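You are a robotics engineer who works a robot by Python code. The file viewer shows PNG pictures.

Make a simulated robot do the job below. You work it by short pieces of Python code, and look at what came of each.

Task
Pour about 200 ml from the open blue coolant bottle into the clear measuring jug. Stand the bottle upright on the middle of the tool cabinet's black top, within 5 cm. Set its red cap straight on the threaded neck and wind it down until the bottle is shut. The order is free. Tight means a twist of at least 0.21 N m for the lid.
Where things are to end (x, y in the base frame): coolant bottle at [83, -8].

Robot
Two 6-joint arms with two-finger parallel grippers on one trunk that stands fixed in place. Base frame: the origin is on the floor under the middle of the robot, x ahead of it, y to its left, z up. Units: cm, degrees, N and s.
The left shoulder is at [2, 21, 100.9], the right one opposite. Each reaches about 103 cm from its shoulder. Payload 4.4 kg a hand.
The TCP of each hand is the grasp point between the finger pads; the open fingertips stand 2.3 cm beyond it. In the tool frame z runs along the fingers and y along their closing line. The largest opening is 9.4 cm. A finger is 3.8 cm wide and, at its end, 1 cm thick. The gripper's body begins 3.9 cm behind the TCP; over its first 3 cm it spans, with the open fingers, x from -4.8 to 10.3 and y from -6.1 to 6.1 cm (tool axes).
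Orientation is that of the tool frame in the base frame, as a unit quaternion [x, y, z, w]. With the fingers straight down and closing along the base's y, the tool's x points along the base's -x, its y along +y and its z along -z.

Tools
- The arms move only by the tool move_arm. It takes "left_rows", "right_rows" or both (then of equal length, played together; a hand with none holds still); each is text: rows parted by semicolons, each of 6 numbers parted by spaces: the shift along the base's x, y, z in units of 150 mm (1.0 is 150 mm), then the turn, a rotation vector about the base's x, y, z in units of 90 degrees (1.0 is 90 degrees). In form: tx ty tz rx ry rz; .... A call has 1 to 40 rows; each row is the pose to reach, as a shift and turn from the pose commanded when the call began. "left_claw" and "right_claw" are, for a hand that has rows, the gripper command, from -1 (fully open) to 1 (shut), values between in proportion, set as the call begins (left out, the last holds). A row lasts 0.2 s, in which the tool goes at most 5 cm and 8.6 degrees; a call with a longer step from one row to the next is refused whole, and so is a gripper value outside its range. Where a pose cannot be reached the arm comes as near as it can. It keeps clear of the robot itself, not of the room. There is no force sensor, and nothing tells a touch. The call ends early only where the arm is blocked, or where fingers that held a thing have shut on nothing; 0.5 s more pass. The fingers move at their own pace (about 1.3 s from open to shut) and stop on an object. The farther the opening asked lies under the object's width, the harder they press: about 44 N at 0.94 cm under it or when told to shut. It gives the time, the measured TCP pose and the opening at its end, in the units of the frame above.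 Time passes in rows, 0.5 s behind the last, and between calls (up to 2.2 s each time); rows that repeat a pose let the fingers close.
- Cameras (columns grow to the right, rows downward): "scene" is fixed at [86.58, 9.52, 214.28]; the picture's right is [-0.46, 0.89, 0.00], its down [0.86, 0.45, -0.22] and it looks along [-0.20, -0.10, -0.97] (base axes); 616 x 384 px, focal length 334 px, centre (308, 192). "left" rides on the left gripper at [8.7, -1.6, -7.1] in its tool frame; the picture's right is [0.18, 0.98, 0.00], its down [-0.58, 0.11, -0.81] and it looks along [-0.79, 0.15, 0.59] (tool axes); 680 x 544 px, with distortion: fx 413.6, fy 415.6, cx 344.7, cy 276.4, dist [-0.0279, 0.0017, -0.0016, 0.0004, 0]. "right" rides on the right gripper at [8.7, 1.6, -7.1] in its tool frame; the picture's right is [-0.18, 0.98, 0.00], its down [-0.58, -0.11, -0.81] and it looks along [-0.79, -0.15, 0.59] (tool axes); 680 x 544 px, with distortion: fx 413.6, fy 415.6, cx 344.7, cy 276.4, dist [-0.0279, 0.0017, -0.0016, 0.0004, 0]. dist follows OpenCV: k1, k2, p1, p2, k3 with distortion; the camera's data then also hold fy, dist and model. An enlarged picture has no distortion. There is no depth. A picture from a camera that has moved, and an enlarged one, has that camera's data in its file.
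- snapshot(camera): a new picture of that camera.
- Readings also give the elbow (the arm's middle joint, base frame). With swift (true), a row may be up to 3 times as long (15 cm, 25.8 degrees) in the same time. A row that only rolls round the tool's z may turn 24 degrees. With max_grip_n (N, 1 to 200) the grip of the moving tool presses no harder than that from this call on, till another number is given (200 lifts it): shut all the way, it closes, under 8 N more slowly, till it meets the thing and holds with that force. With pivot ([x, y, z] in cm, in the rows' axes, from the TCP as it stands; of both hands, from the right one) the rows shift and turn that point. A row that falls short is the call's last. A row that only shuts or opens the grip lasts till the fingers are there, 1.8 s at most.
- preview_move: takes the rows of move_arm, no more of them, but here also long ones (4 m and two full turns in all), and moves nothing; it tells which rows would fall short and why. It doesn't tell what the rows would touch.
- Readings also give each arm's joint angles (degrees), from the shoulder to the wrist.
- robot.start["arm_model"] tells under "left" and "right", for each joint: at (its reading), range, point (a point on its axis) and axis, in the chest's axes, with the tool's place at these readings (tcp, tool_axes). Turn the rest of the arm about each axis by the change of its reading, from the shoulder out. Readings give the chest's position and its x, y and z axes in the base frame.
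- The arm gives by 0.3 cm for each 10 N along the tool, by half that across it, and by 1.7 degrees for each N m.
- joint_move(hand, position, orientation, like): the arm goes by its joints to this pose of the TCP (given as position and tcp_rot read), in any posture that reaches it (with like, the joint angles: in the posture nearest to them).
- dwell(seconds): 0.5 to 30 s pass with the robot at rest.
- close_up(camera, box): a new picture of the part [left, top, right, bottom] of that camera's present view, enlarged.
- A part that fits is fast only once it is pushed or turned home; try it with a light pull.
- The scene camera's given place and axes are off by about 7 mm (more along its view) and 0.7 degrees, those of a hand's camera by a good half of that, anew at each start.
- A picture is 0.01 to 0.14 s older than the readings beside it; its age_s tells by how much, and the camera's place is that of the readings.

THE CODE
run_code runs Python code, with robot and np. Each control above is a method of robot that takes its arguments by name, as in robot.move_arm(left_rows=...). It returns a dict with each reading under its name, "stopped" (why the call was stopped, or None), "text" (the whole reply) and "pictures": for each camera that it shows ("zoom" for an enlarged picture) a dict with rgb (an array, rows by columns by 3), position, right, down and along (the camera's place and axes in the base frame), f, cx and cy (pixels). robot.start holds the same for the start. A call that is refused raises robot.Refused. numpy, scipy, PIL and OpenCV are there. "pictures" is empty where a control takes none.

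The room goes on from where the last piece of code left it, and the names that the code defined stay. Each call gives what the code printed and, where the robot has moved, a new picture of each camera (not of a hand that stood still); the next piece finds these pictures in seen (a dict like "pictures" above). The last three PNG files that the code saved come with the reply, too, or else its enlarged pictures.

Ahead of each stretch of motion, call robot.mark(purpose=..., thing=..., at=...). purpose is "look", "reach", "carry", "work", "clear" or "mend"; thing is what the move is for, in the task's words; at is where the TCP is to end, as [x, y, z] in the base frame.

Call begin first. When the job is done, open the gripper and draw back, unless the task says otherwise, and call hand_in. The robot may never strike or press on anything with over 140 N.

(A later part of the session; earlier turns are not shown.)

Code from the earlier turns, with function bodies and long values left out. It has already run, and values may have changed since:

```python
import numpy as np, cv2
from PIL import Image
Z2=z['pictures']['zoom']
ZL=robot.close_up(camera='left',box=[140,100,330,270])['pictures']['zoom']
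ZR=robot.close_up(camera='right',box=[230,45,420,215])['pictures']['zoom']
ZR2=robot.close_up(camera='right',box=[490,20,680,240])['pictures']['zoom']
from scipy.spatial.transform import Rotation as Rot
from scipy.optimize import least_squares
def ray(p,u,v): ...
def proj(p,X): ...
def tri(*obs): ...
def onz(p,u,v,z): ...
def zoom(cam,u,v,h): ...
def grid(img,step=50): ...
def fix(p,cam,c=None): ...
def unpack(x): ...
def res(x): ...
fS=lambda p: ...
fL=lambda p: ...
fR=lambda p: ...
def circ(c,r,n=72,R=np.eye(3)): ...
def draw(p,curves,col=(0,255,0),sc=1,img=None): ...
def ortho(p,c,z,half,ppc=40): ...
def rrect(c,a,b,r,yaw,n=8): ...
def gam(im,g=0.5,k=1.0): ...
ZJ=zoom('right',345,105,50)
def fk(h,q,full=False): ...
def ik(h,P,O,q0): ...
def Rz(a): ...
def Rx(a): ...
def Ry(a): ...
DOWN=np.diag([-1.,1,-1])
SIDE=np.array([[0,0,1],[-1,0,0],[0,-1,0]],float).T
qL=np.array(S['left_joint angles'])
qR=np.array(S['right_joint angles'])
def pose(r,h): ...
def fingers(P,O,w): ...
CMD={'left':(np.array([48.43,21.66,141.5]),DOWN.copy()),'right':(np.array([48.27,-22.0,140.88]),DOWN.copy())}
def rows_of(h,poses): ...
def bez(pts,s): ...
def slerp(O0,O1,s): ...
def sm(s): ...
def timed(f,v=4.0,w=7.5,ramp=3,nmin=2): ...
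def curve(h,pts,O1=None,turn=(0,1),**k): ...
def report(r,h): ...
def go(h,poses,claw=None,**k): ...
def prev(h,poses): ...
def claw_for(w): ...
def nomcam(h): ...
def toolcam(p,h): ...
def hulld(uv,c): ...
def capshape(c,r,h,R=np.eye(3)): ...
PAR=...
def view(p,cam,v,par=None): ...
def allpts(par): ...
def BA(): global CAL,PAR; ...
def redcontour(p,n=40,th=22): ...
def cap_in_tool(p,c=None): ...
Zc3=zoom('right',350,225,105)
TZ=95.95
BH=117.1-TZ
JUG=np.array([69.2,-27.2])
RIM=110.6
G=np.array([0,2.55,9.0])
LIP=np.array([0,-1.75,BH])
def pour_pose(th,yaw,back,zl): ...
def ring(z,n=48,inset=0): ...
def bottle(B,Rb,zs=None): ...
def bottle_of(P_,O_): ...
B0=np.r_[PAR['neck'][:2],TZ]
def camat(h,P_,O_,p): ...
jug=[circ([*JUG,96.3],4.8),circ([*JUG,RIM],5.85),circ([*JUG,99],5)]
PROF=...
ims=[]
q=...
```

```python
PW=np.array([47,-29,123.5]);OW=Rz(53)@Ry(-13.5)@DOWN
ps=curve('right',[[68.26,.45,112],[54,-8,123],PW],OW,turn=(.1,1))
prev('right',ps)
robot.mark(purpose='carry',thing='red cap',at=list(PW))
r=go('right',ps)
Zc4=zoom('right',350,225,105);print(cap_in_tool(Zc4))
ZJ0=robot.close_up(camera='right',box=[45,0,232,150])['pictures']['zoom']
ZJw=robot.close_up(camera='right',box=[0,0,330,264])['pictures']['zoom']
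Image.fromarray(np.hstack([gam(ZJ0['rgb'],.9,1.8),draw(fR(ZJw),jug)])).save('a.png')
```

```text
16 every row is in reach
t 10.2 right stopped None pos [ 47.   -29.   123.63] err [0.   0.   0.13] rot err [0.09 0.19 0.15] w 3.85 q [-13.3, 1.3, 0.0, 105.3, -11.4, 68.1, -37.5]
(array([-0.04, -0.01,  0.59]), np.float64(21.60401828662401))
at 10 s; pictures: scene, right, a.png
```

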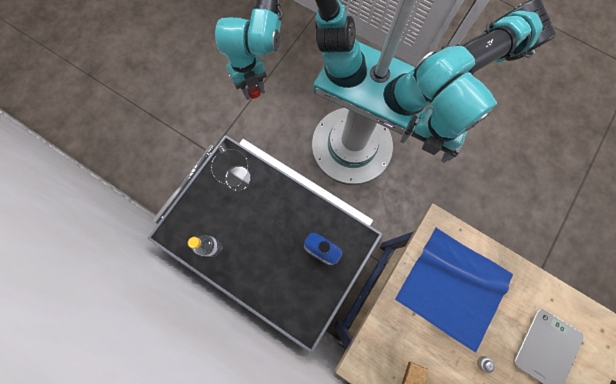

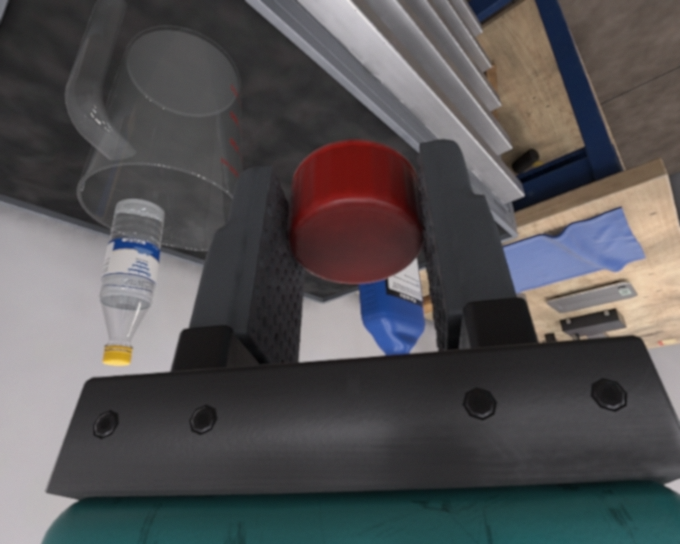

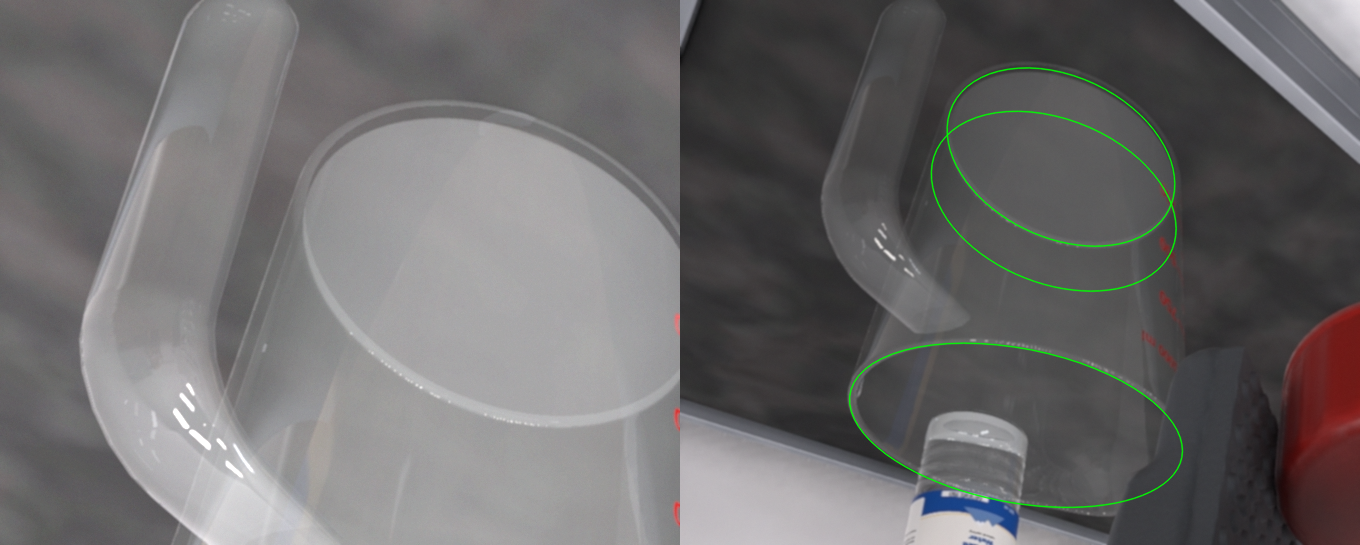

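```python
from scipy.optimize import brentq
JBOX=[95,20,260,152]
ZJ0=robot.close_up(camera='right',box=JBOX)['pictures']['zoom']
def circ_res(q,c,r,pts):
    uv=proj(q,circ(c,r,180));return hulld(uv,np.array(pts,float))/q['f']
qa=view(ZJ,'right','R0');qb=fR(ZJw);qc=view(ZR,'right','R0');qs=fS(Z2)
rimA=[(377,240),(290,261),(243,295),(210,370),(230,438),(290,490),(377,509),(470,262),(525,312)]
rimB=[(169,400),(200,358),(260,342),(330,344),(400,362),(460,393),(200,452),(250,481)]
rimS=[(206,180),(240,105),(310,78),(380,108),(408,170),(235,248),(290,274)]
s=least_squares(lambda x:np.r_[circ_res(qc,x[:3],x[3],rimA),circ_res(qb,x[:3],x[3],rimB),circ_res(qs,x[:3],x[3],rimS)]*1000,[69.2,-27.2,110.6,5.8]);print('rim',s.x,s.fun);rim=s.x
fl=np.array([(485,47),(330,87),(215,190),(175,310),(640,90),(750,200),(797,320),(480,622),(250,520),(720,520)])/1.6
s=least_squares(lambda x:circ_res(qa,[rim[0],x[0],x[1]],x[2],fl)*1000,[-27.2,96.3,4.7]);print('floor',s.x,s.fun)
def oncone(q,u,v,r0=4.95,r1=5.9):
    o,d=ray(q,u,v);f=lambda t:np.linalg.norm((o+t*d)[:2]-rim[:2])-(r0+(r1-r0)*((o+t*d)[2]-96)/14.6)
    ts=np.linspace(20,70,500);vals=[f(t) for t in ts];i=np.argmax(np.array(vals)<0);return o+brentq(f,ts[i-1],ts[i])*d
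for ml,u,v in((125,712,159),(250,679,186),(375,729,271),(500,692,294),(750,706,403),(1000,719,512)):print(ml,oncone(qa,u/1.6,v/1.6))
q=fR(ZJ0);q['rgb']=gam(q['rgb'],.9,1.8)
Image.fromarray(draw(q,[circ([*rim[:2],96.3],4.7)],sc=1.6)).save('a.png')
```

```text
rim [ 69.37 -27.07 110.49   5.95] [ 1.02 -0.69 -0.81 -0.99 -1.59 -1.71 -3.28  1.65  0.06  0.33  0.75  1.5   1.35 -0.7  -3.21  2.25  2.07 -1.16  0.04  0.63 -0.33  0.83 -0.42  0.97]
floor [-27.12  96.     4.72] [-0.08 -0.83  0.39  0.78 -0.27 -0.69  1.92 -0.74  0.02 -0.63]
125 [ 66.2  -23.15  97.42]
250 [ 65.58 -23.57  99.13]
375 [ 66.07 -22.99 100.66]
500 [ 65.43 -23.44 102.19]
750 [ 65.3  -23.31 105.03]
1000 [ 65.17 -23.2  107.68]
at 10 s; pictures: a.png
```

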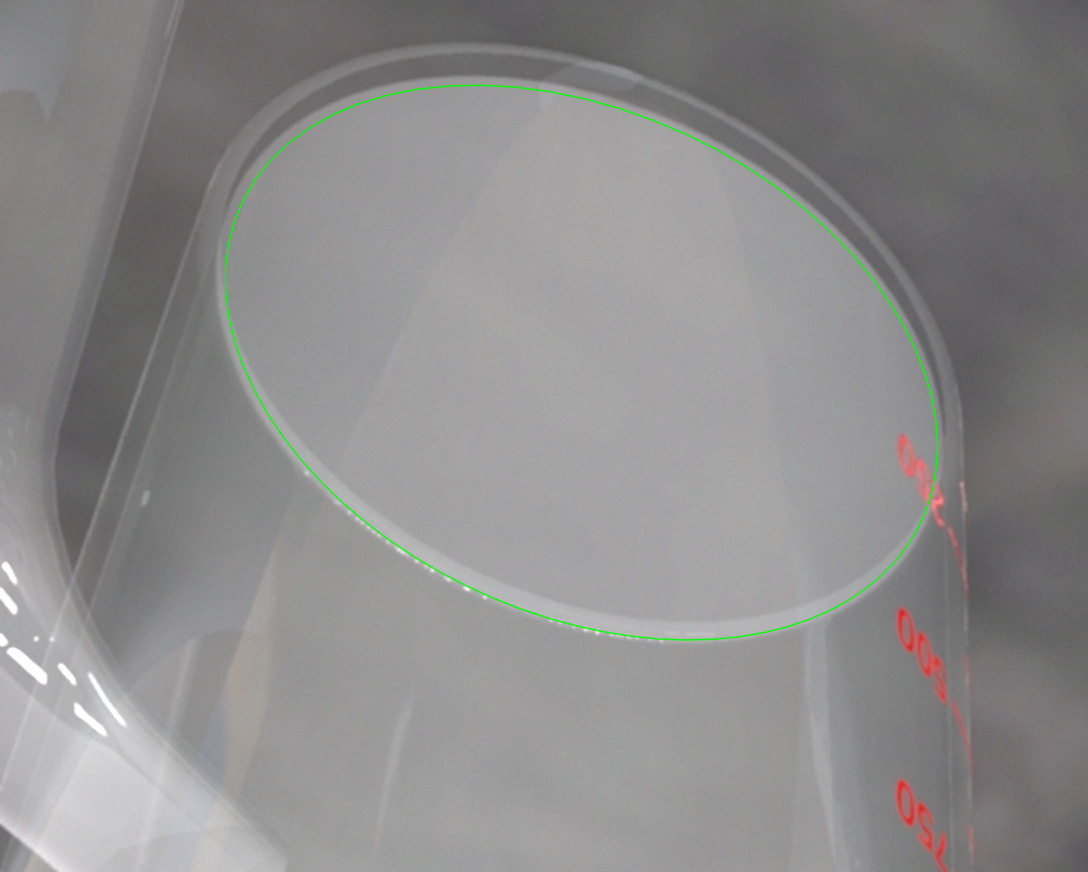

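```python
JUG=rim[:2].copy();RIM=110.55
def boxpts(x0,x1,y0,y1,z0,z1,n=5):
    return np.array([[x,y,z] for x in np.linspace(x0,x1,n) for y in np.linspace(y0,y1,n) for z in np.linspace(z0,z1,n)])
HAND=np.vstack([boxpts(-1.9,1.9,4.7,6.1,-3.9,2.3,3),boxpts(-1.9,1.9,-6.1,-4.7,-3.9,2.3,3),boxpts(-4.8,11,-6.1,6.1,-10,-3.9),boxpts(-5,5,-5,5,-22,-10)])
Rb0=Rz(-4.5);OG=Rb0@SIDE
Ppre=B0+Rb0@[0,11.0,G[2]]
ps=curve('left',[[66,30,135],B0+Rb0@[0,24,G[2]+1],Ppre],OG,turn=(0,.8))
BP=np.vstack(bottle(B0,Rb0,np.linspace(0,BH,22)))
q=qL
for P_,O_ in ps:
    H=P_+HAND@O_.T;q,e=ik('left',P_,O_,q)
    print(P_,round(np.linalg.norm(H[:,None]-BP[None],axis=2).min(),1),round(H[:,2].min(),1),q.round(),round(e,2))
prev('left',ps)
```

```text
[ 48.86  21.87 141.33] 34.4 138.9 [-30.  13.   0.  71. -17. 106.  27.] 0.0
[ 50.16  22.48 140.78] 33.1 138.1 [-27.  14.   0.  68. -15. 108.  27.] 0.0
[ 52.29  23.46 139.7 ] 31.0 136.6 [-24.  18.   0.  63. -10. 110.  28.] 0.0
[ 54.79  24.59 138.14] 28.3 134.6 [-19.  22.   0.  57.  -5. 113.  30.] 0.0
[ 57.23  25.65 136.35] 25.7 132.4 [-15.  25.   0.  53.  -0. 115.  32.] 0.35
[ 59.59  26.63 134.35] 23.1 130.1 [-12.  28.   0.  51.   5. 115.  35.] 1.16
[ 61.86  27.52 132.19] 20.6 127.7 [ -8.  31.   0.  48.  11. 115.  38.] 1.85
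[ 64.04  28.29 129.9 ] 18.2 125.2 [ -5.  34.   0.  46.  16. 115.  42.] 2.42
[ 66.12  28.96 127.52] 16.1 122.8 [ -2.  37.   0.  44.  22. 115.  46.] 2.83
[ 68.08  29.49 125.08] 14.4 120.4 [  0.  40.   0.  41.  28. 115.  50.] 3.08
[ 69.92  29.89 122.62] 13.0 118.0 [  3.  44.   0.  38.  34. 115.  55.] 3.15
[ 71.63  30.14 120.18] 11.4 115.8 [  5.  47.   0.  36.  40. 115.  60.] 3.01
[ 73.2   30.22 117.8 ] 10.2 113.5 [  7.  51.   0.  32.  46. 115.  66.] 2.65
[ 74.62  30.13 115.51] 9.6 110.9 [  9.  54.   0.  29.  52. 115.  71.] 2.05
[ 75.88  29.86 113.35] 9.3 108.6 [ 11.  58.   0.  24.  58. 115.  78.] 1.2
[ 76.97  29.4  111.35] 9.1 106.5 [ 12.  63.   0.  18.  64. 115.  84.] 0.1
[ 77.88  28.72 109.56] 8.9 104.7 [ 13.  63.   0.  23.  67. 110.  85.] 0.0
[ 78.84  27.44 107.48] 8.1 102.5 [ 13.  64.   0.  27.  69. 106.  85.] 0.0
[ 79.53  24.97 105.57] 6.2 100.6 [ 11.  65.   0.  28.  69. 104.  83.] 0.0
[ 79.58  23.12 105.02] 4.7 100.0 [ 10.  65.   0.  30.  68. 102.  82.] 0.0
[ 79.54  22.48 104.95] 4.2 100.0 [ 10.  64.   0.  31.  68. 102.  81.] 0.0
21 left hand would fall short: row 6, 7, 8, 9, 10, 11, 12, 13, 14, 15, 16, 17 (row 6: joint 5 at its end (1 is at the shoulder); short by 3.2 cm and 7.0 degrees; another posture of the arm reaches the last pose)
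at 10 s; pictures: scene
```

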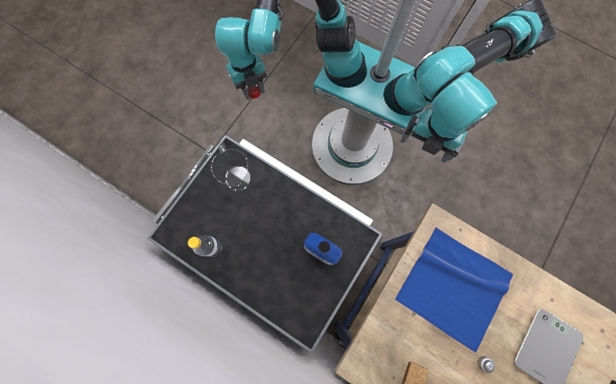

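```python
qa_=ik('left',*CMD['left'],qL)[0]
qe=ik('left',Ppre,OG,q)[0];qm=ik('left',B0+Rb0@[-1.5,16.5,G[2]+1],OG,qe)[0];print(qm,qe)
ps=timed(lambda s:fk('left',bez([qa_,qm,qe],s)))
ps=[(p,Rot.from_matrix(o).as_matrix()) for p,o in ps];ps[-1]=(Ppre,OG)
for P_,O_ in ps:
    H=P_+HAND@O_.T
    print(P_,round(np.linalg.norm(H[:,None]-BP[None],axis=2).min(),1),round(H[:,2].min(),1))
prev('left',ps)
```

```text
[ 13.55  63.73   0.    28.23  68.48 106.49  83.26] [  9.95  64.39   0.    31.28  68.19 101.79  81.09]
[ 48.8   21.5  141.16] 34.3 138.8
[ 49.92  21.03 140.15] 32.7 137.5
[ 51.78  20.33 138.44] 30.1 135.3
[ 54.    19.6  136.34] 26.9 132.7
[ 56.2   19.01 134.21] 23.6 130.2
[ 58.38  18.56 132.04] 20.4 127.7
[ 60.54  18.27 129.85] 17.2 125.3
[ 62.67  18.12 127.63] 13.9 122.9
[ 64.75  18.15 125.38] 10.7 120.6
[ 66.79  18.33 123.11] 7.6 118.4
[ 68.77  18.69 120.81] 4.7 116.2
[ 70.68  19.22 118.48] 2.8 114.1
[ 72.51  19.91 116.12] 1.5 112.0
[ 74.24  20.75 113.72] 0.5 109.4
[ 75.86  21.7  111.28] 1.3 106.7
[ 77.38  22.67 108.79] 2.6 104.0
[ 78.59  23.29 106.63] 4.0 101.8
[ 79.36  23.04 105.22] 4.5 100.3
[ 79.54  22.48 104.95] 4.2 100.0
19 every row is in reach
at 10 s; pictures: scene
```

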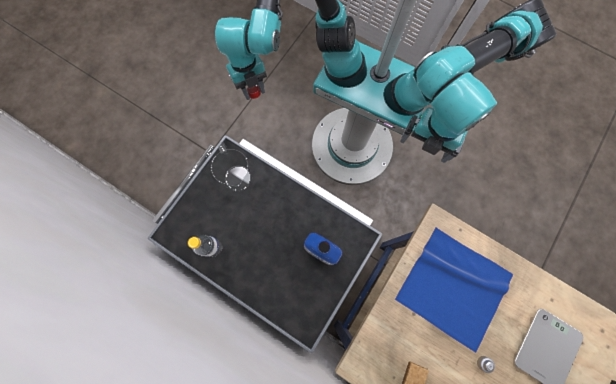

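```python
q1=qa_+(qm-qa_)*.5+np.array([12,0,0,0,0,3,0])
ps=timed(lambda s:fk('left',bez([qa_,q1,qm+[2,0,0,0,0,0,0],qe],s)))
ps=[(p,Rot.from_matrix(o).as_matrix()) for p,o in ps];ps[-1]=(Ppre,OG)
cl=[]
for P_,O_ in ps:
    H=P_+HAND@O_.T;cl.append((np.linalg.norm(H[:,None]-BP[None],axis=2).min(),H[:,2].min()));print(P_,np.array(cl[-1]))
pv=prev('left',ps);cl=np.array(cl)
if cl[:,0].min()>4 and cl[:,1].min()>99.5 and 'every row' in pv['text']:
    robot.mark(purpose='reach',thing='blue coolant bottle',at=list(np.round(B0+Rb0@G,1)))
    r=go('left',ps)
    L1=robot.snapshot(camera='left')['pictures']['left']
    Image.fromarray(draw(fL(L1),bottle(B0,Rb0),sc=1.6)).save('a.png')
```

```text
[ 48.77  21.69 141.17] [ 34.31 138.78]
[ 49.8   21.8  140.16] [ 32.84 137.53]
[ 51.5   21.99 138.44] [ 30.36 135.44]
[ 53.53  22.25 136.35] [ 27.37 132.94]
[ 55.55  22.54 134.21] [ 24.4  130.44]
[ 57.55  22.86 132.03] [ 21.45 127.97]
[ 59.54  23.22 129.82] [ 18.59 125.54]
[ 61.5   23.6  127.59] [ 15.86 123.15]
[ 63.43  24.01 125.34] [ 13.35 120.81]
[ 65.34  24.45 123.07] [ 11.23 118.53]
[ 67.2   24.9  120.79] [  9.69 116.31]
[ 69.02  25.35 118.52] [  7.66 114.18]
[ 70.8   25.79 116.24] [  6.14 112.12]
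[ 72.52  26.18 113.98] [  5.67 110.03]
[ 74.19  26.46 111.73] [  5.63 107.46]
[ 75.82  26.55 109.51] [  5.85 104.99]
[ 77.44  26.19 107.32] [  6.12 102.63]
[ 78.87  24.82 105.54] [  5.68 100.75]
[ 79.45  23.11 104.99] [  4.62 100.  ]
[ 79.54  22.48 104.95] [ 4.19 99.95]
20 every row is in reach
t 14.6 left stopped None pos [ 79.5   22.4  104.86] err [-0.04 -0.08 -0.09] rot err [ 0.11 -0.12  0.26] w 9.4 q [10.0, 64.3, 0.0, 31.6, 68.1, 101.5, 80.7]
at 15 s; pictures: scene, left, a.png
```

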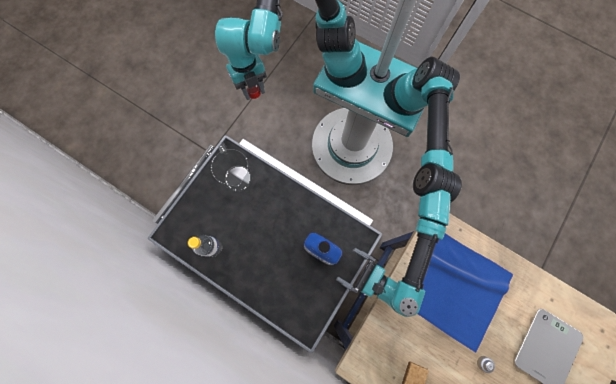

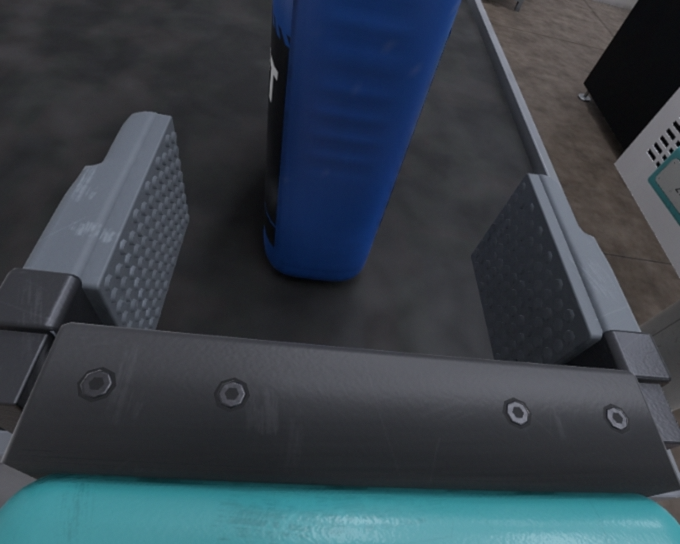

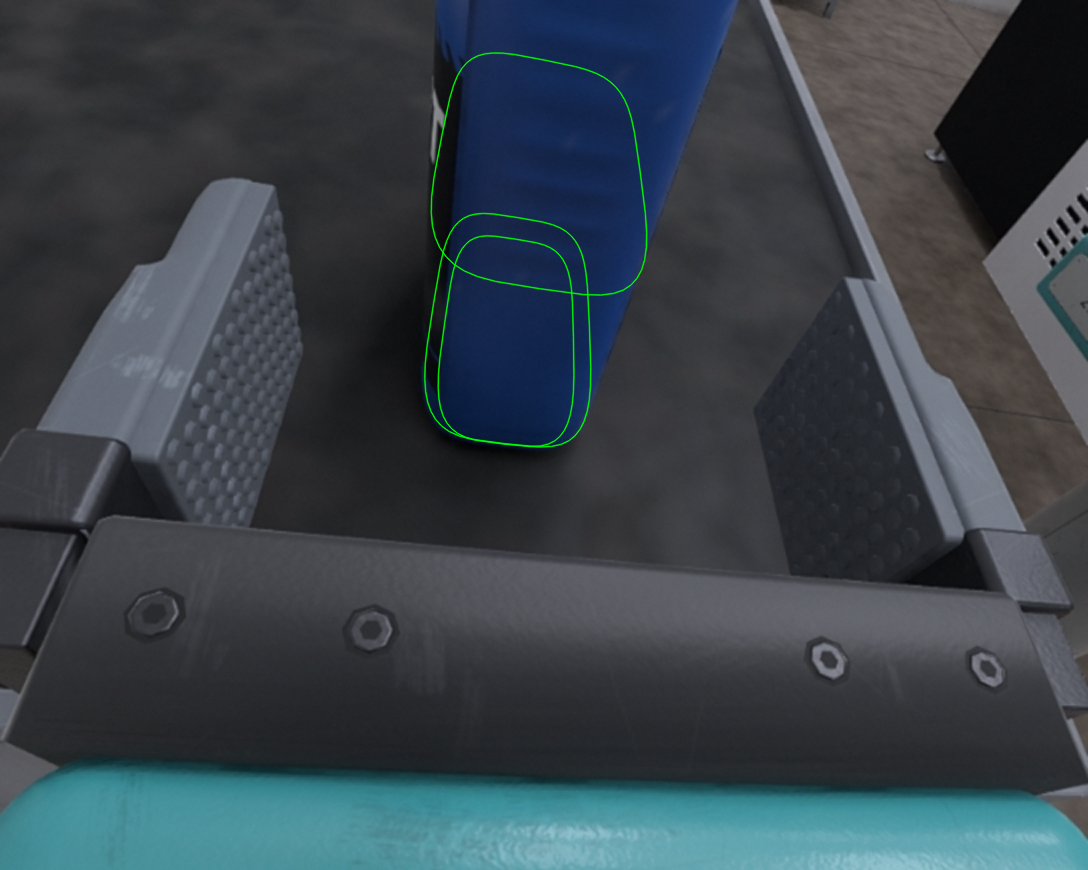

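```python
PG=B0+Rb0@G
robot.mark(purpose='reach',thing='blue coolant bottle',at=list(np.round(PG,1)))
r=go('left',curve('left',[PG],v=2.5,ramp=2))
if r['stopped'] is None:
    r=go('left',[CMD['left']],claw=1)
Zs=robot.close_up(camera='scene',box=[295,220,352,277])['pictures']['zoom']
Zs2=robot.close_up(camera='scene',box=[295,215,415,310])['pictures']['zoom']
Image.fromarray(np.hstack([draw(fS(Zs),[circ(PAR['neck'],1.75)]),Zs2['rgb']])).save('a.png')
```

```text
t 16.1 left stopped None pos [ 78.99  14.09 104.92] err [ 0.11  0.04 -0.03] rot err [ 0.11 -0.12  0.26] w 9.4 q [4.5, 61.8, 0.0, 41.5, 68.3, 93.6, 75.8]
t 17.4 left stopped None pos [ 79.01  14.08 104.92] err [ 0.13  0.03 -0.03] rot err [ 0.17  0.05 -0.03] w 5.67 q [4.4, 62.1, 0.0, 41.0, 68.2, 94.0, 76.2]
at 17 s; pictures: scene, left, a.png
```

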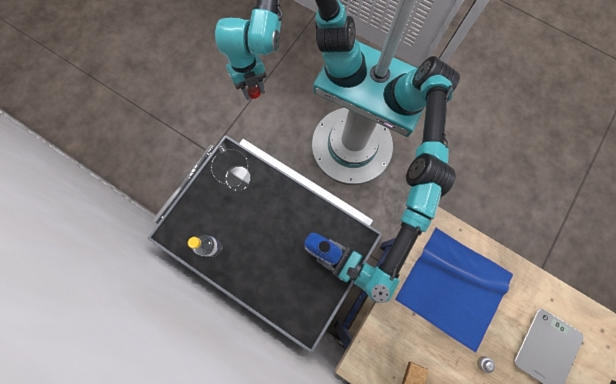

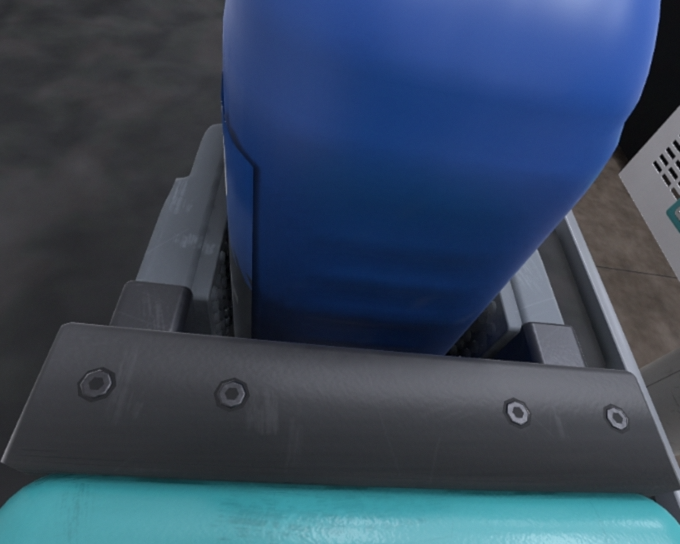

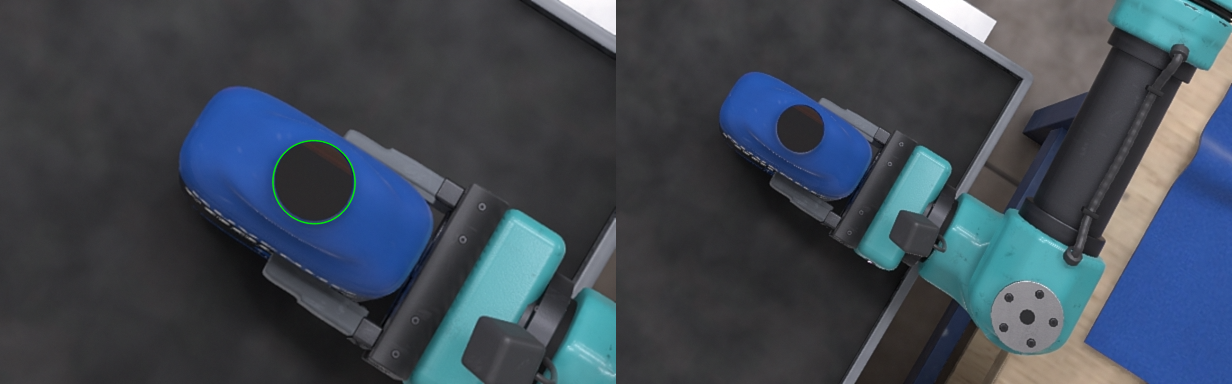

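```python
LG=seen['left']
st=.15
gx,gy,gz=np.meshgrid(np.arange(-3,3,st)+st/2,np.arange(-6,6,st)+st/2,np.arange(.15,BH,st)+st/2,indexing='ij')
a_,b_,e_=[np.interp(gz,PROF[:,0],PROF[:,k]) for k in(1,2,3)]
ins=(abs(gx)/(b_-.12))**e_+(abs(gy)/(a_-.12))**e_<1
VOX=np.stack([gx[ins],gy[ins],gz[ins]],1);print('full',len(VOX)*st**3)
def keep(th):
    u=Rx(th)[2];return np.clip(((LIP+[0,.1,0])@u-VOX@u)/st+.5,0,1).sum()*st**3
JP=np.vstack([circ([*JUG,z],r,90) for z,r in((RIM,6.0),(RIM-1,5.95),(RIM-2,5.9),(RIM-4,5.8))]+[np.linspace([73.4,-21.3,110.65],np.r_[JUG+6*np.array([np.cos(a),np.sin(a)]),RIM],8) for a in np.radians([22,90])])
BL=np.vstack([ring(z,96) for z in np.linspace(0,BH,60)])
YAW=13
def clear(P_,O_):
    B,Rb=bottle_of(P_,O_);X=(JP-B)@Rb
    a,b,e=[np.interp(X[:,2],PROF[:,0],PROF[:,k]) for k in(1,2,3)]
    inside=((abs(X[:,0])/b)**e+(abs(X[:,1])/a)**e<1)&(X[:,2]>0)&(X[:,2]<BH)
    return -1 if inside.any() else KD.query(X)[0].min()
from scipy.spatial import cKDTree
KD=cKDTree(BL)
TH=np.arange(20,111,5);ZLIP=[]
for th in TH:
    z=135
    while clear(*pour_pose(th,YAW,2.2,z-.1))>1.3 and z>RIM+3:z-=.1
    ZLIP.append(z);print(th,round(keep(th)),round(z-RIM,1),pour_pose(th,YAW,2.2,z)[0])
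```

```text
full 1024.677
20 1020 22.5 [ 67.03 -16.94 123.05]
25 1018 20.9 [ 66.84 -16.13 122.21]
30 1016 17.4 [ 66.67 -15.38 119.53]
35 1012 14.9 [ 66.51 -14.71 117.91]
40 1000 13.0 [ 66.37 -14.11 116.96]
45 984 11.5 [ 66.26 -13.6  116.45]
50 963 10.3 [ 66.16 -13.17 116.28]
55 935 9.3 [ 66.08 -12.83 116.35]
60 896 8.5 [ 66.02 -12.58 116.65]
65 843 7.8 [ 65.99 -12.43 117.06]
70 764 7.1 [ 65.97 -12.37 117.49]
75 657 6.5 [ 65.98 -12.41 118.01]
80 549 5.9 [ 66.01 -12.54 118.52]
85 444 5.2 [ 66.07 -12.77 118.92]
90 340 4.6 [ 66.14 -13.09 119.4 ]
95 238 4.0 [ 66.23 -13.5  119.84]
100 139 3.3 [ 66.35 -14.   120.14]
105 69 3.0 [ 66.48 -14.58 120.8 ]
110 35 3.0 [ 66.63 -15.24 121.7 ]
at 17 s; pictures: none, as the robot has not moved
```

```python
from scipy.interpolate import PchipInterpolator
zl=PchipInterpolator(TH,np.array(ZLIP)+.1)
PP=lambda th:pour_pose(th,YAW,2.2,float(zl(th)))
P1,O1=PP(45)
def f(s):
    P_=bez([PG,PG+[0,0,11],[70,0,118.5],P1],s)
    return P_,Rz(-4.5+(YAW+4.5)*sm((s-.1)/.8))@Rx(45*np.clip((s-.3)/.7,0,1)**1.8)@SIDE
ps=timed(f,v=2.8,w=4,ramp=4)
print(np.array([clear(*p) for p in ps]))
print(np.array([(BL@bottle_of(*p)[1].T+bottle_of(*p)[0])[:,2].min() for p in ps]))
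pv=prev('left',ps)
if 'every row' in pv['text']:
    robot.mark(purpose='carry',thing='blue coolant bottle',at=list(np.round(P1,1)))
    r=go('left',ps)
def look():
    w=robot.close_up(camera='right',box=[0,0,470,376])['pictures']['zoom']
    j=robot.close_up(camera='right',box=JBOX)['pictures']['zoom']
    return w,j
def show(w,j,name='a.png'):
    q=fR(w);q['rgb']=gam(q['rgb'],.9,1.3)
    Image.fromarray(np.hstack([draw(q,bottle(*bottle_of(*CMD['left']),[13.5,16.6,BH])),gam(j['rgb'],.9,1.8)])).save(name)
w,j=look();show(w,j);J45=j
```

```text
[27.36 27.27 26.94 26.02 24.44 22.5  20.45 18.36 16.39 14.55 12.79 11.08  9.44  7.88  6.41  5.01  3.72  2.66  1.94  1.53  1.39]
[ 96.28  97.28  98.9  101.   103.01 104.53 105.48 106.02 106.24 106.27 106.19 106.03 105.83 105.61 105.39 105.17 104.97 104.81 104.71 104.65 104.63]
21 every row is in reach
t 21.9 left stopped None pos [ 66.39 -13.57 116.5 ] err [ 0.13  0.03 -0.05] rot err [0.14 0.15 0.04] w 5.67 q [-32.0, 41.2, 0.0, 73.0, 20.8, 46.6, 121.6]
at 22 s; pictures: scene, left, a.png
```

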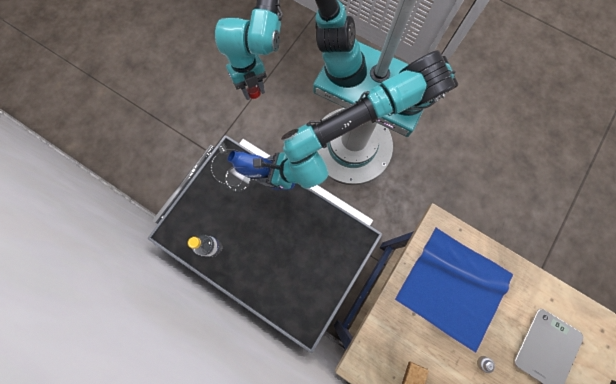

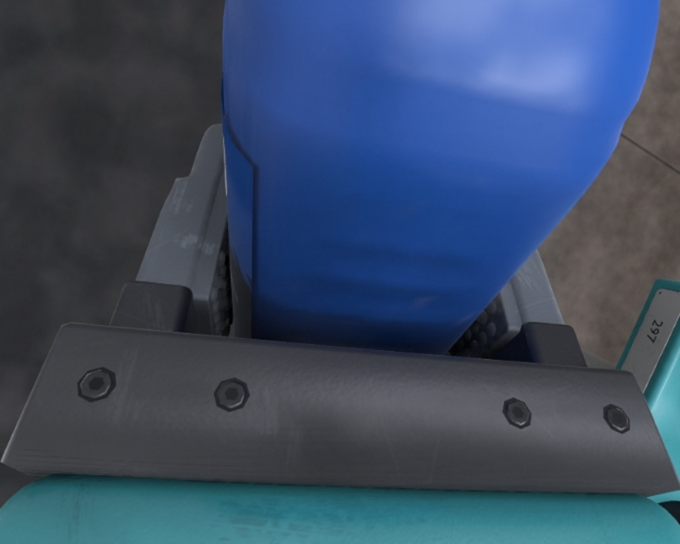

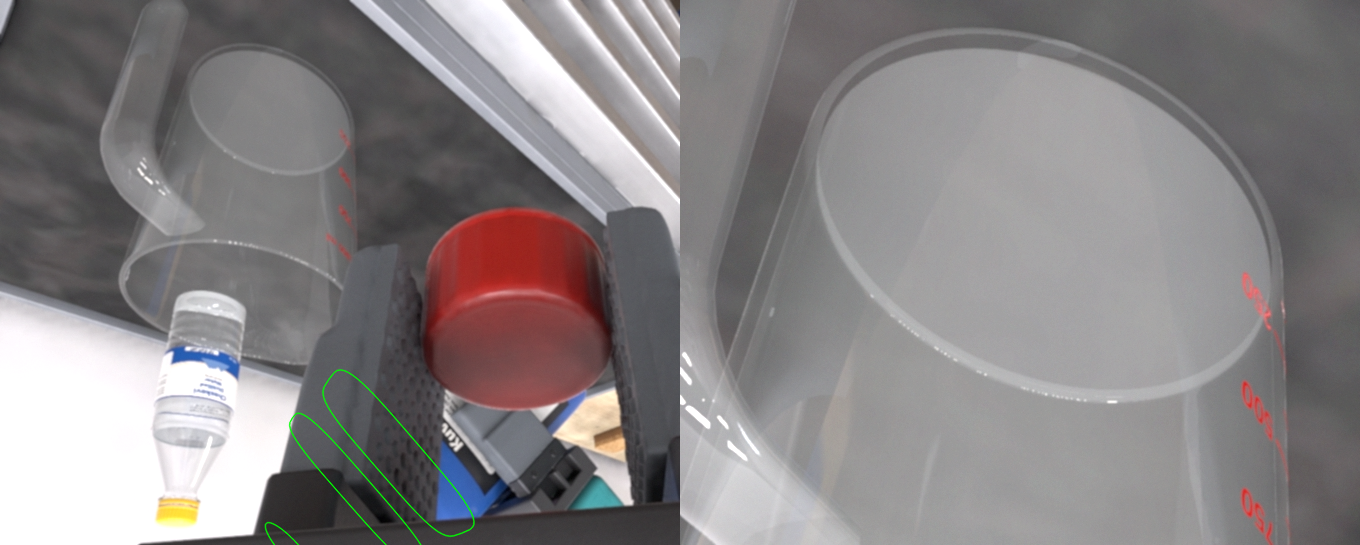

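```python
def sview(name='s.png'):
    z=robot.close_up(camera='scene',box=[192,132,292,195])['pictures']['zoom'];q=fS(z);q['rgb']=gam(q['rgb'],.9,1.3)
    Image.fromarray(draw(q,bottle(*bottle_of(*CMD['left']),[BH])+[circ([*JUG,RIM],5.95)],sc=1.8)).save(name);return z
z=sview()
```

```text
at 22 s; pictures: s.png
```

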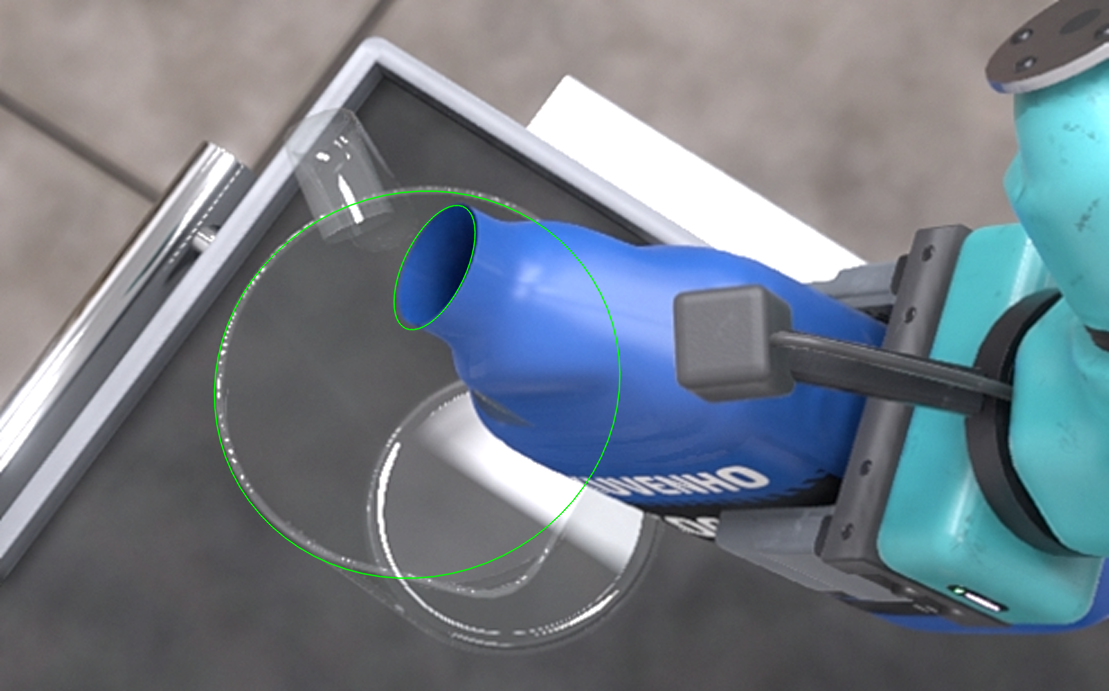

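```python
th_now=45.
def tilt(th,w=1.5,ramp=1.5):
    global th_now
    a=th_now;ps=timed(lambda s:PP(a+(th-a)*s),v=2.5,w=w,ramp=ramp);r=go('left',ps);th_now=th;return r
def change(j,ref):
    a=cv2.GaussianBlur(j['rgb'],(0,0),2).astype(float)+3;b=cv2.GaussianBlur(ref['rgb'],(0,0),2).astype(float)+3
    d=np.log(a/b);d-=np.median(d.reshape(-1,3),0);return int((np.abs(d).max(2)[30:,130:540]>.12).sum())
robot.mark(purpose='work',thing='pour coolant from the blue bottle into the measuring jug',at=list(np.round(PP(85)[0],1)))
for th,w_ in((61,2.5),(68,1.5),(73,1.2),(77.5,1.2),(82,1.2)):
    r=tilt(th,w_)
    j=robot.close_up(camera='right',box=JBOX)['pictures']['zoom'];c=change(j,J45);print(th,'change',c)
    if c>150 or r['stopped']:break
w,j=look();show(w,j);z=sview()
```

```text
t 23.9 left stopped None pos [ 66.   -12.58 116.78] err [-0.01 -0.03 -0.04] rot err [ 0.06 -0.04  0.1 ] w 5.67 q [-34.7, 43.0, 0.0, 69.0, 3.7, 58.1, 135.0]
61 change 54
t 26.4 left stopped None pos [ 66.03 -12.42 117.28] err [ 0.05 -0.04 -0.13] rot err [-0.    0.07  0.14] w 5.67 q [-35.9, 44.7, 0.0, 65.4, -1.8, 65.2, 139.0]
68 change 56
t 28.5 left stopped None pos [ 65.97 -12.48 117.79] err [-0.01 -0.1  -0.11] rot err [-0.03  0.    0.22] w 5.67 q [-36.8, 46.1, 0.0, 62.6, -5.4, 70.4, 141.1]
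73 change 3034
at 31 s; pictures: scene, left, a.png, s.png
```

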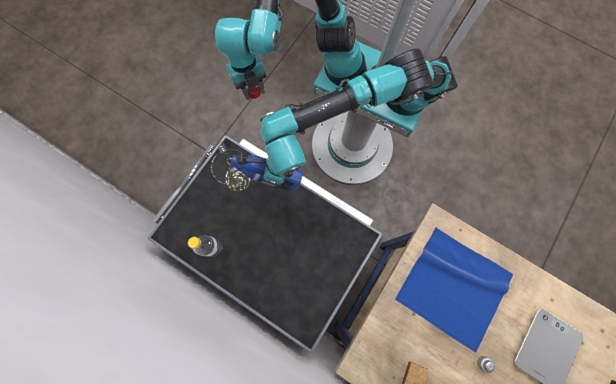

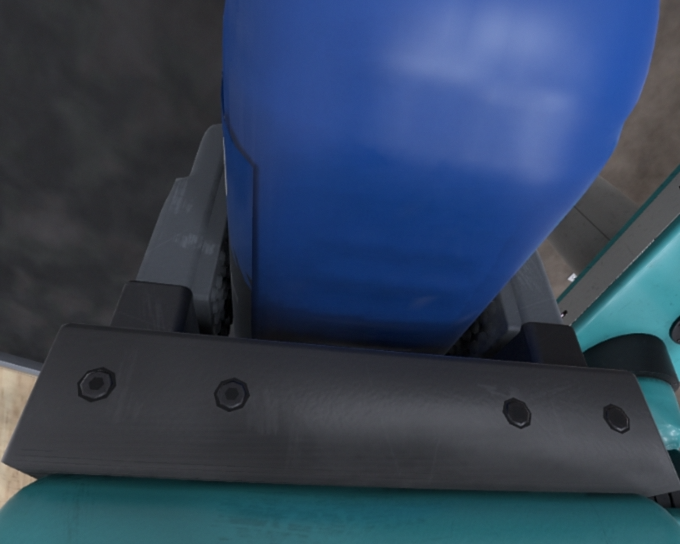

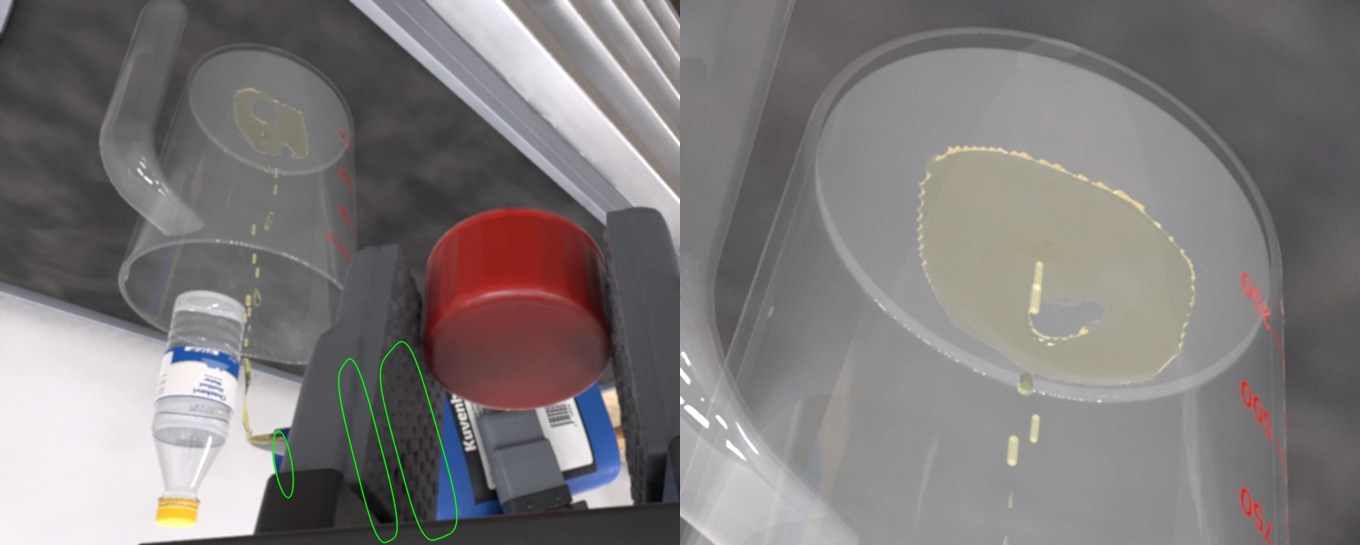

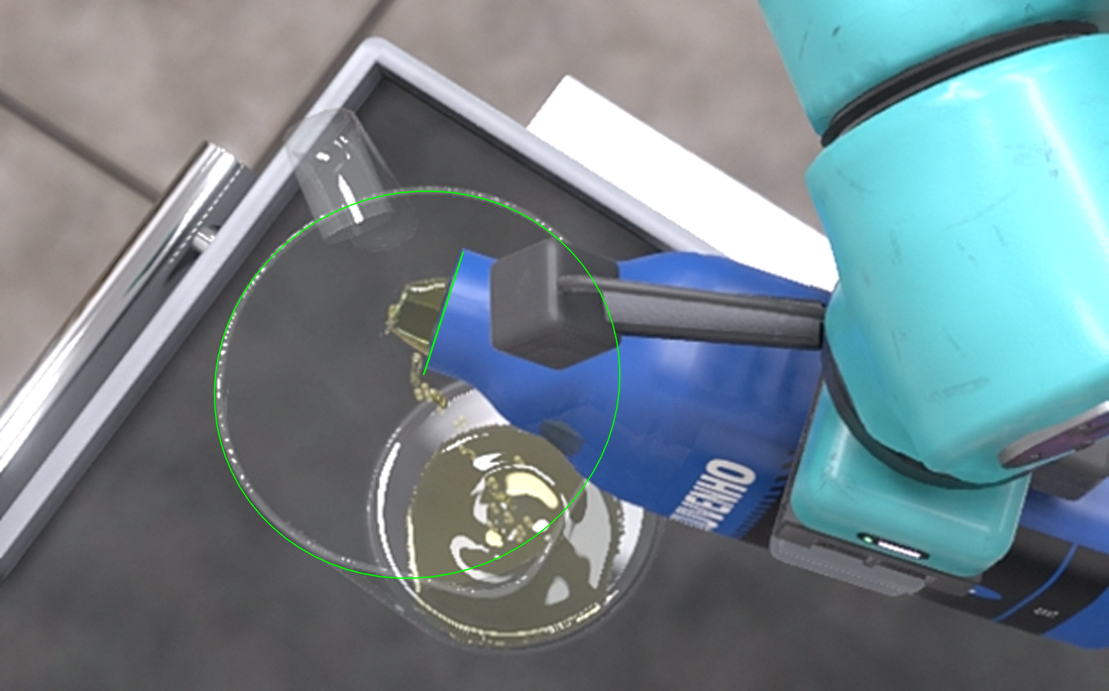

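```python
rr=robot.close_up(camera='right',box=JBOX);j=rr['pictures']['zoom'];print(rr['text'][:200],rr.get('t'))
w=robot.close_up(camera='right',box=[0,0,470,376])['pictures']['zoom']
show(w,j);J73=j
im=cv2.GaussianBlur(j['rgb'],(0,0),1.5).astype(float);ye=((im[...,0]+im[...,1])/2-im[...,2])/(im.sum(2)/3+5)
Image.fromarray(np.clip(ye*600+60,0,255).astype(np.uint8)).save('y.png')
```

```text
4.01 times; it has an f, cx and cy of its own None
at 34 s; pictures: a.png, y.png
```

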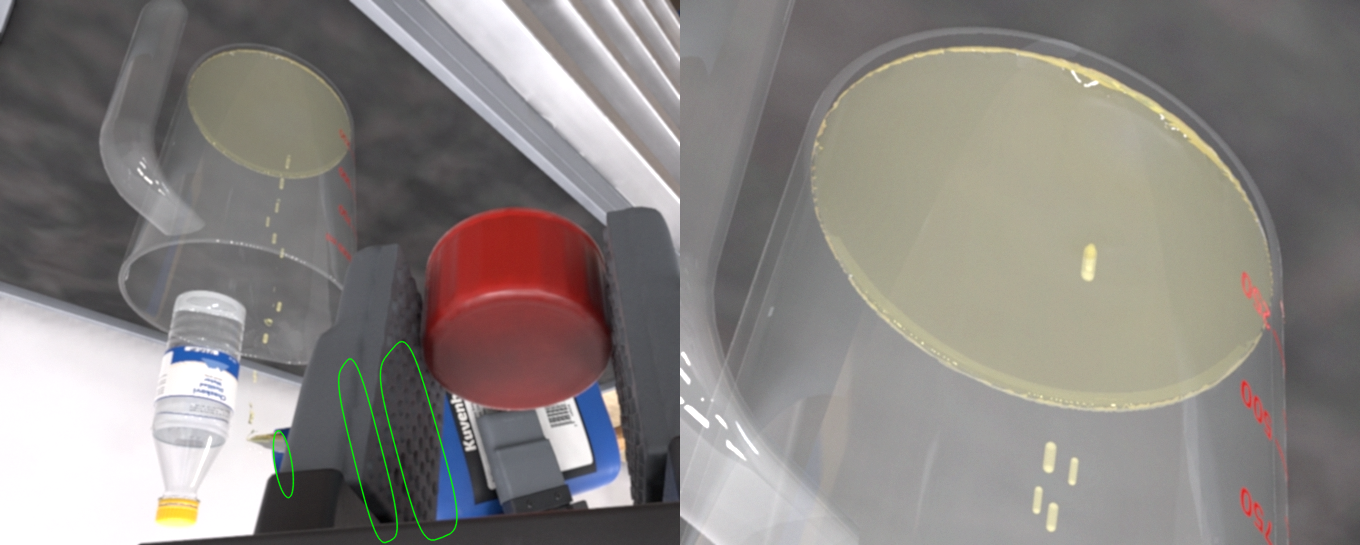

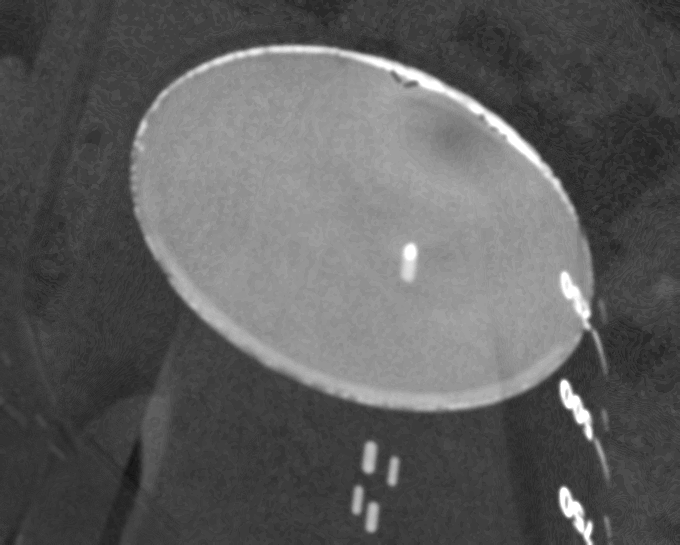

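```python
Z0J=96.03
rj=lambda h:4.74+0.069*h
vol=lambda h:np.pi*h*(rj(0)**2+rj(0)*rj(h)+rj(h)**2)/3
def level(j):
    im=cv2.GaussianBlur(j['rgb'],(0,0),1.5).astype(float);ye=(np.minimum(im[...,0],im[...,1])-im[...,2])/(im.sum(2)/3+5)
    m=(ye>0.07).astype(np.uint8);m=cv2.morphologyEx(m,cv2.MORPH_CLOSE,np.ones((5,5),np.uint8))
    m=cv2.morphologyEx(m,cv2.MORPH_OPEN,cv2.getStructuringElement(cv2.MORPH_ELLIPSE,(61,61)))
    cs,_=cv2.findContours(m,cv2.RETR_EXTERNAL,cv2.CHAIN_APPROX_NONE);c=max(cs,key=cv2.contourArea)[:,0].astype(float)[::12]+.5
    q=fR(j)
    mod=lambda x:[circ([x[0],x[1],Z0J],rj(0)+x[3]),circ([x[0],x[1],Z0J+x[2]],rj(x[2])+x[3])]
    s=least_squares(lambda x:hulld(proj(q,np.vstack(mod(x))),c),[*JUG,1.,0],loss='soft_l1')
    return vol(s.x[2]),s.x,np.median(abs(s.fun)),mod(s.x)
def read():
    j=robot.close_up(camera='right',box=JBOX)['pictures']['zoom'];L=level(j);print('   ml %.0f'%L[0],L[1],'res %.1f'%L[2]);return L[0],j
print(level(J73)[:3])
v,j=read()
r=tilt(79,w=0.4,ramp=1);v,j=read()
w=robot.close_up(camera='right',box=[0,0,470,376])['pictures']['zoom']
if v>165: r=tilt(68,w=3)
show(w,j)
```

```text
(np.float64(20.827137605209177), array([ 69.55, -27.02,   0.29,   0.12]), np.float64(0.5182519507081338))
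   ml 22 [ 69.55 -27.04   0.32   0.12] res 0.5
t 40.7 left stopped None pos [ 66.02 -12.52 118.45] err [ 0.02 -0.01 -0.08] rot err [-0.09 -0.21  0.24] w 5.67 q [-37.9, 48.2, 0.0, 58.4, -9.1, 77.2, 142.9]
   ml 86 [ 69.54 -27.04   1.19   0.1 ] res 0.8
at 42 s; pictures: scene, left, a.png
```

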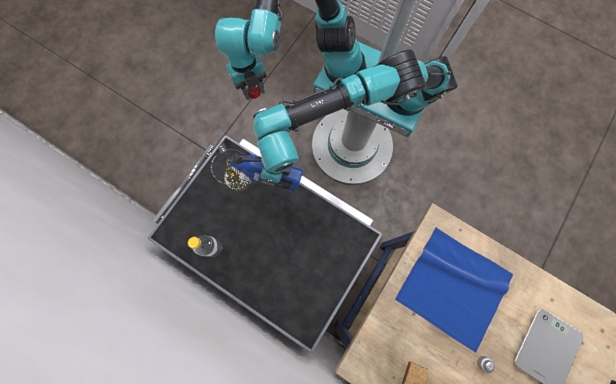

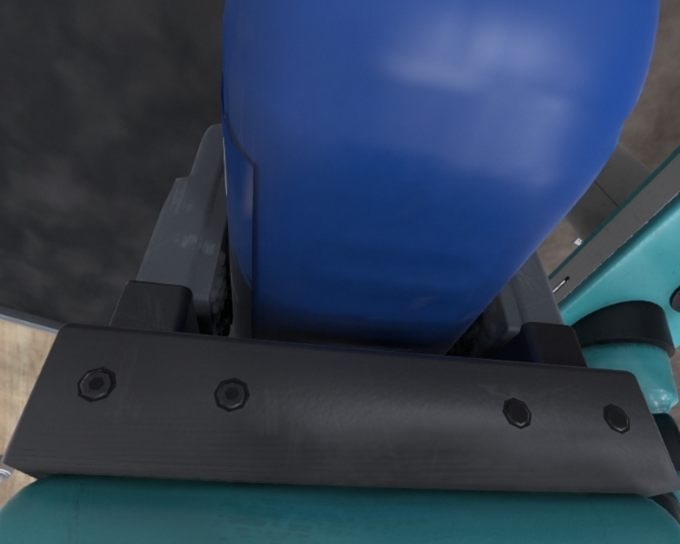

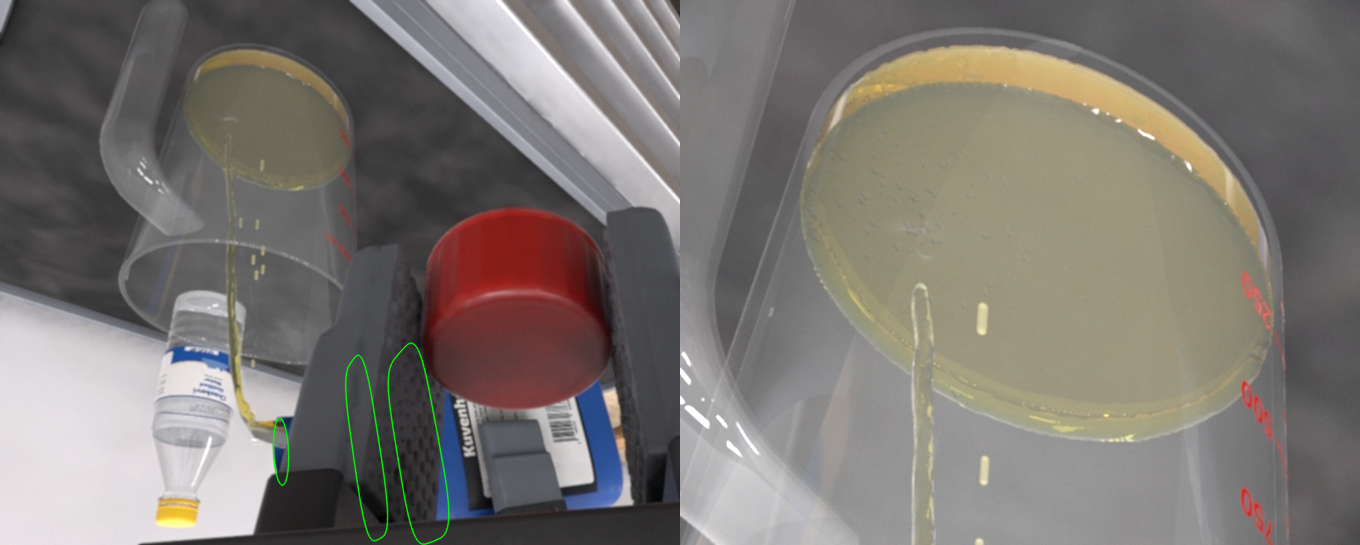

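```python
v,j=read()
if v<190:
    r=tilt(79+min(3.6,(212-v)/21.5),w=0.4,ramp=1);t0=r['t'];v,j=read();hist=[(t0,v)];rate=18
    for k in range(14):
        if v+rate*0.9>=198:break
        if rate<4 and v<190:r=tilt(th_now+max(.5,(205-v)/21.5),w=0.4,ramp=1)
        else:r=robot.dwell(seconds=0.5)
        v,j=read();hist.append((r['t'],v));a=hist[max(0,len(hist)-3)];rate=max(0,(v-a[1])/(r['t']-a[0]));print(r['t'],rate)
print('tilt',th_now)
r=tilt(62,w=3.5,ramp=1.5);v,j=read()
w=robot.close_up(camera='right',box=[0,0,470,376])['pictures']['zoom'];show(w,j);z=sview()
```

```text
ml 144 [ 69.5  -27.06   1.98   0.06] res 0.9
t 47.1 left stopped None pos [ 66.15 -12.57 118.89] err [0.12 0.06 0.09] rot err [-0.08 -0.01  0.11] w 5.67 q [-38.4, 49.8, 0.0, 55.4, -10.8, 81.4, 143.4]
   ml 175 [ 69.49 -27.06   2.4    0.05] res 1.0
   ml 195 [ 69.49 -27.04   2.66   0.06] res 1.2
48.3 16.339996817251965
tilt 82.16012212559623
t 50.9 left stopped None pos [ 66.09 -12.41 116.96] err [0.09 0.1  0.05] rot err [-0.2   0.09  0.2 ] w 5.67 q [-34.9, 43.2, 0.0, 68.4, 3.0, 59.2, 135.6]
   ml 219 [ 69.3  -27.12   2.98  -0.12] res 1.2
at 51 s; pictures: scene, left, a.png, s.png
```

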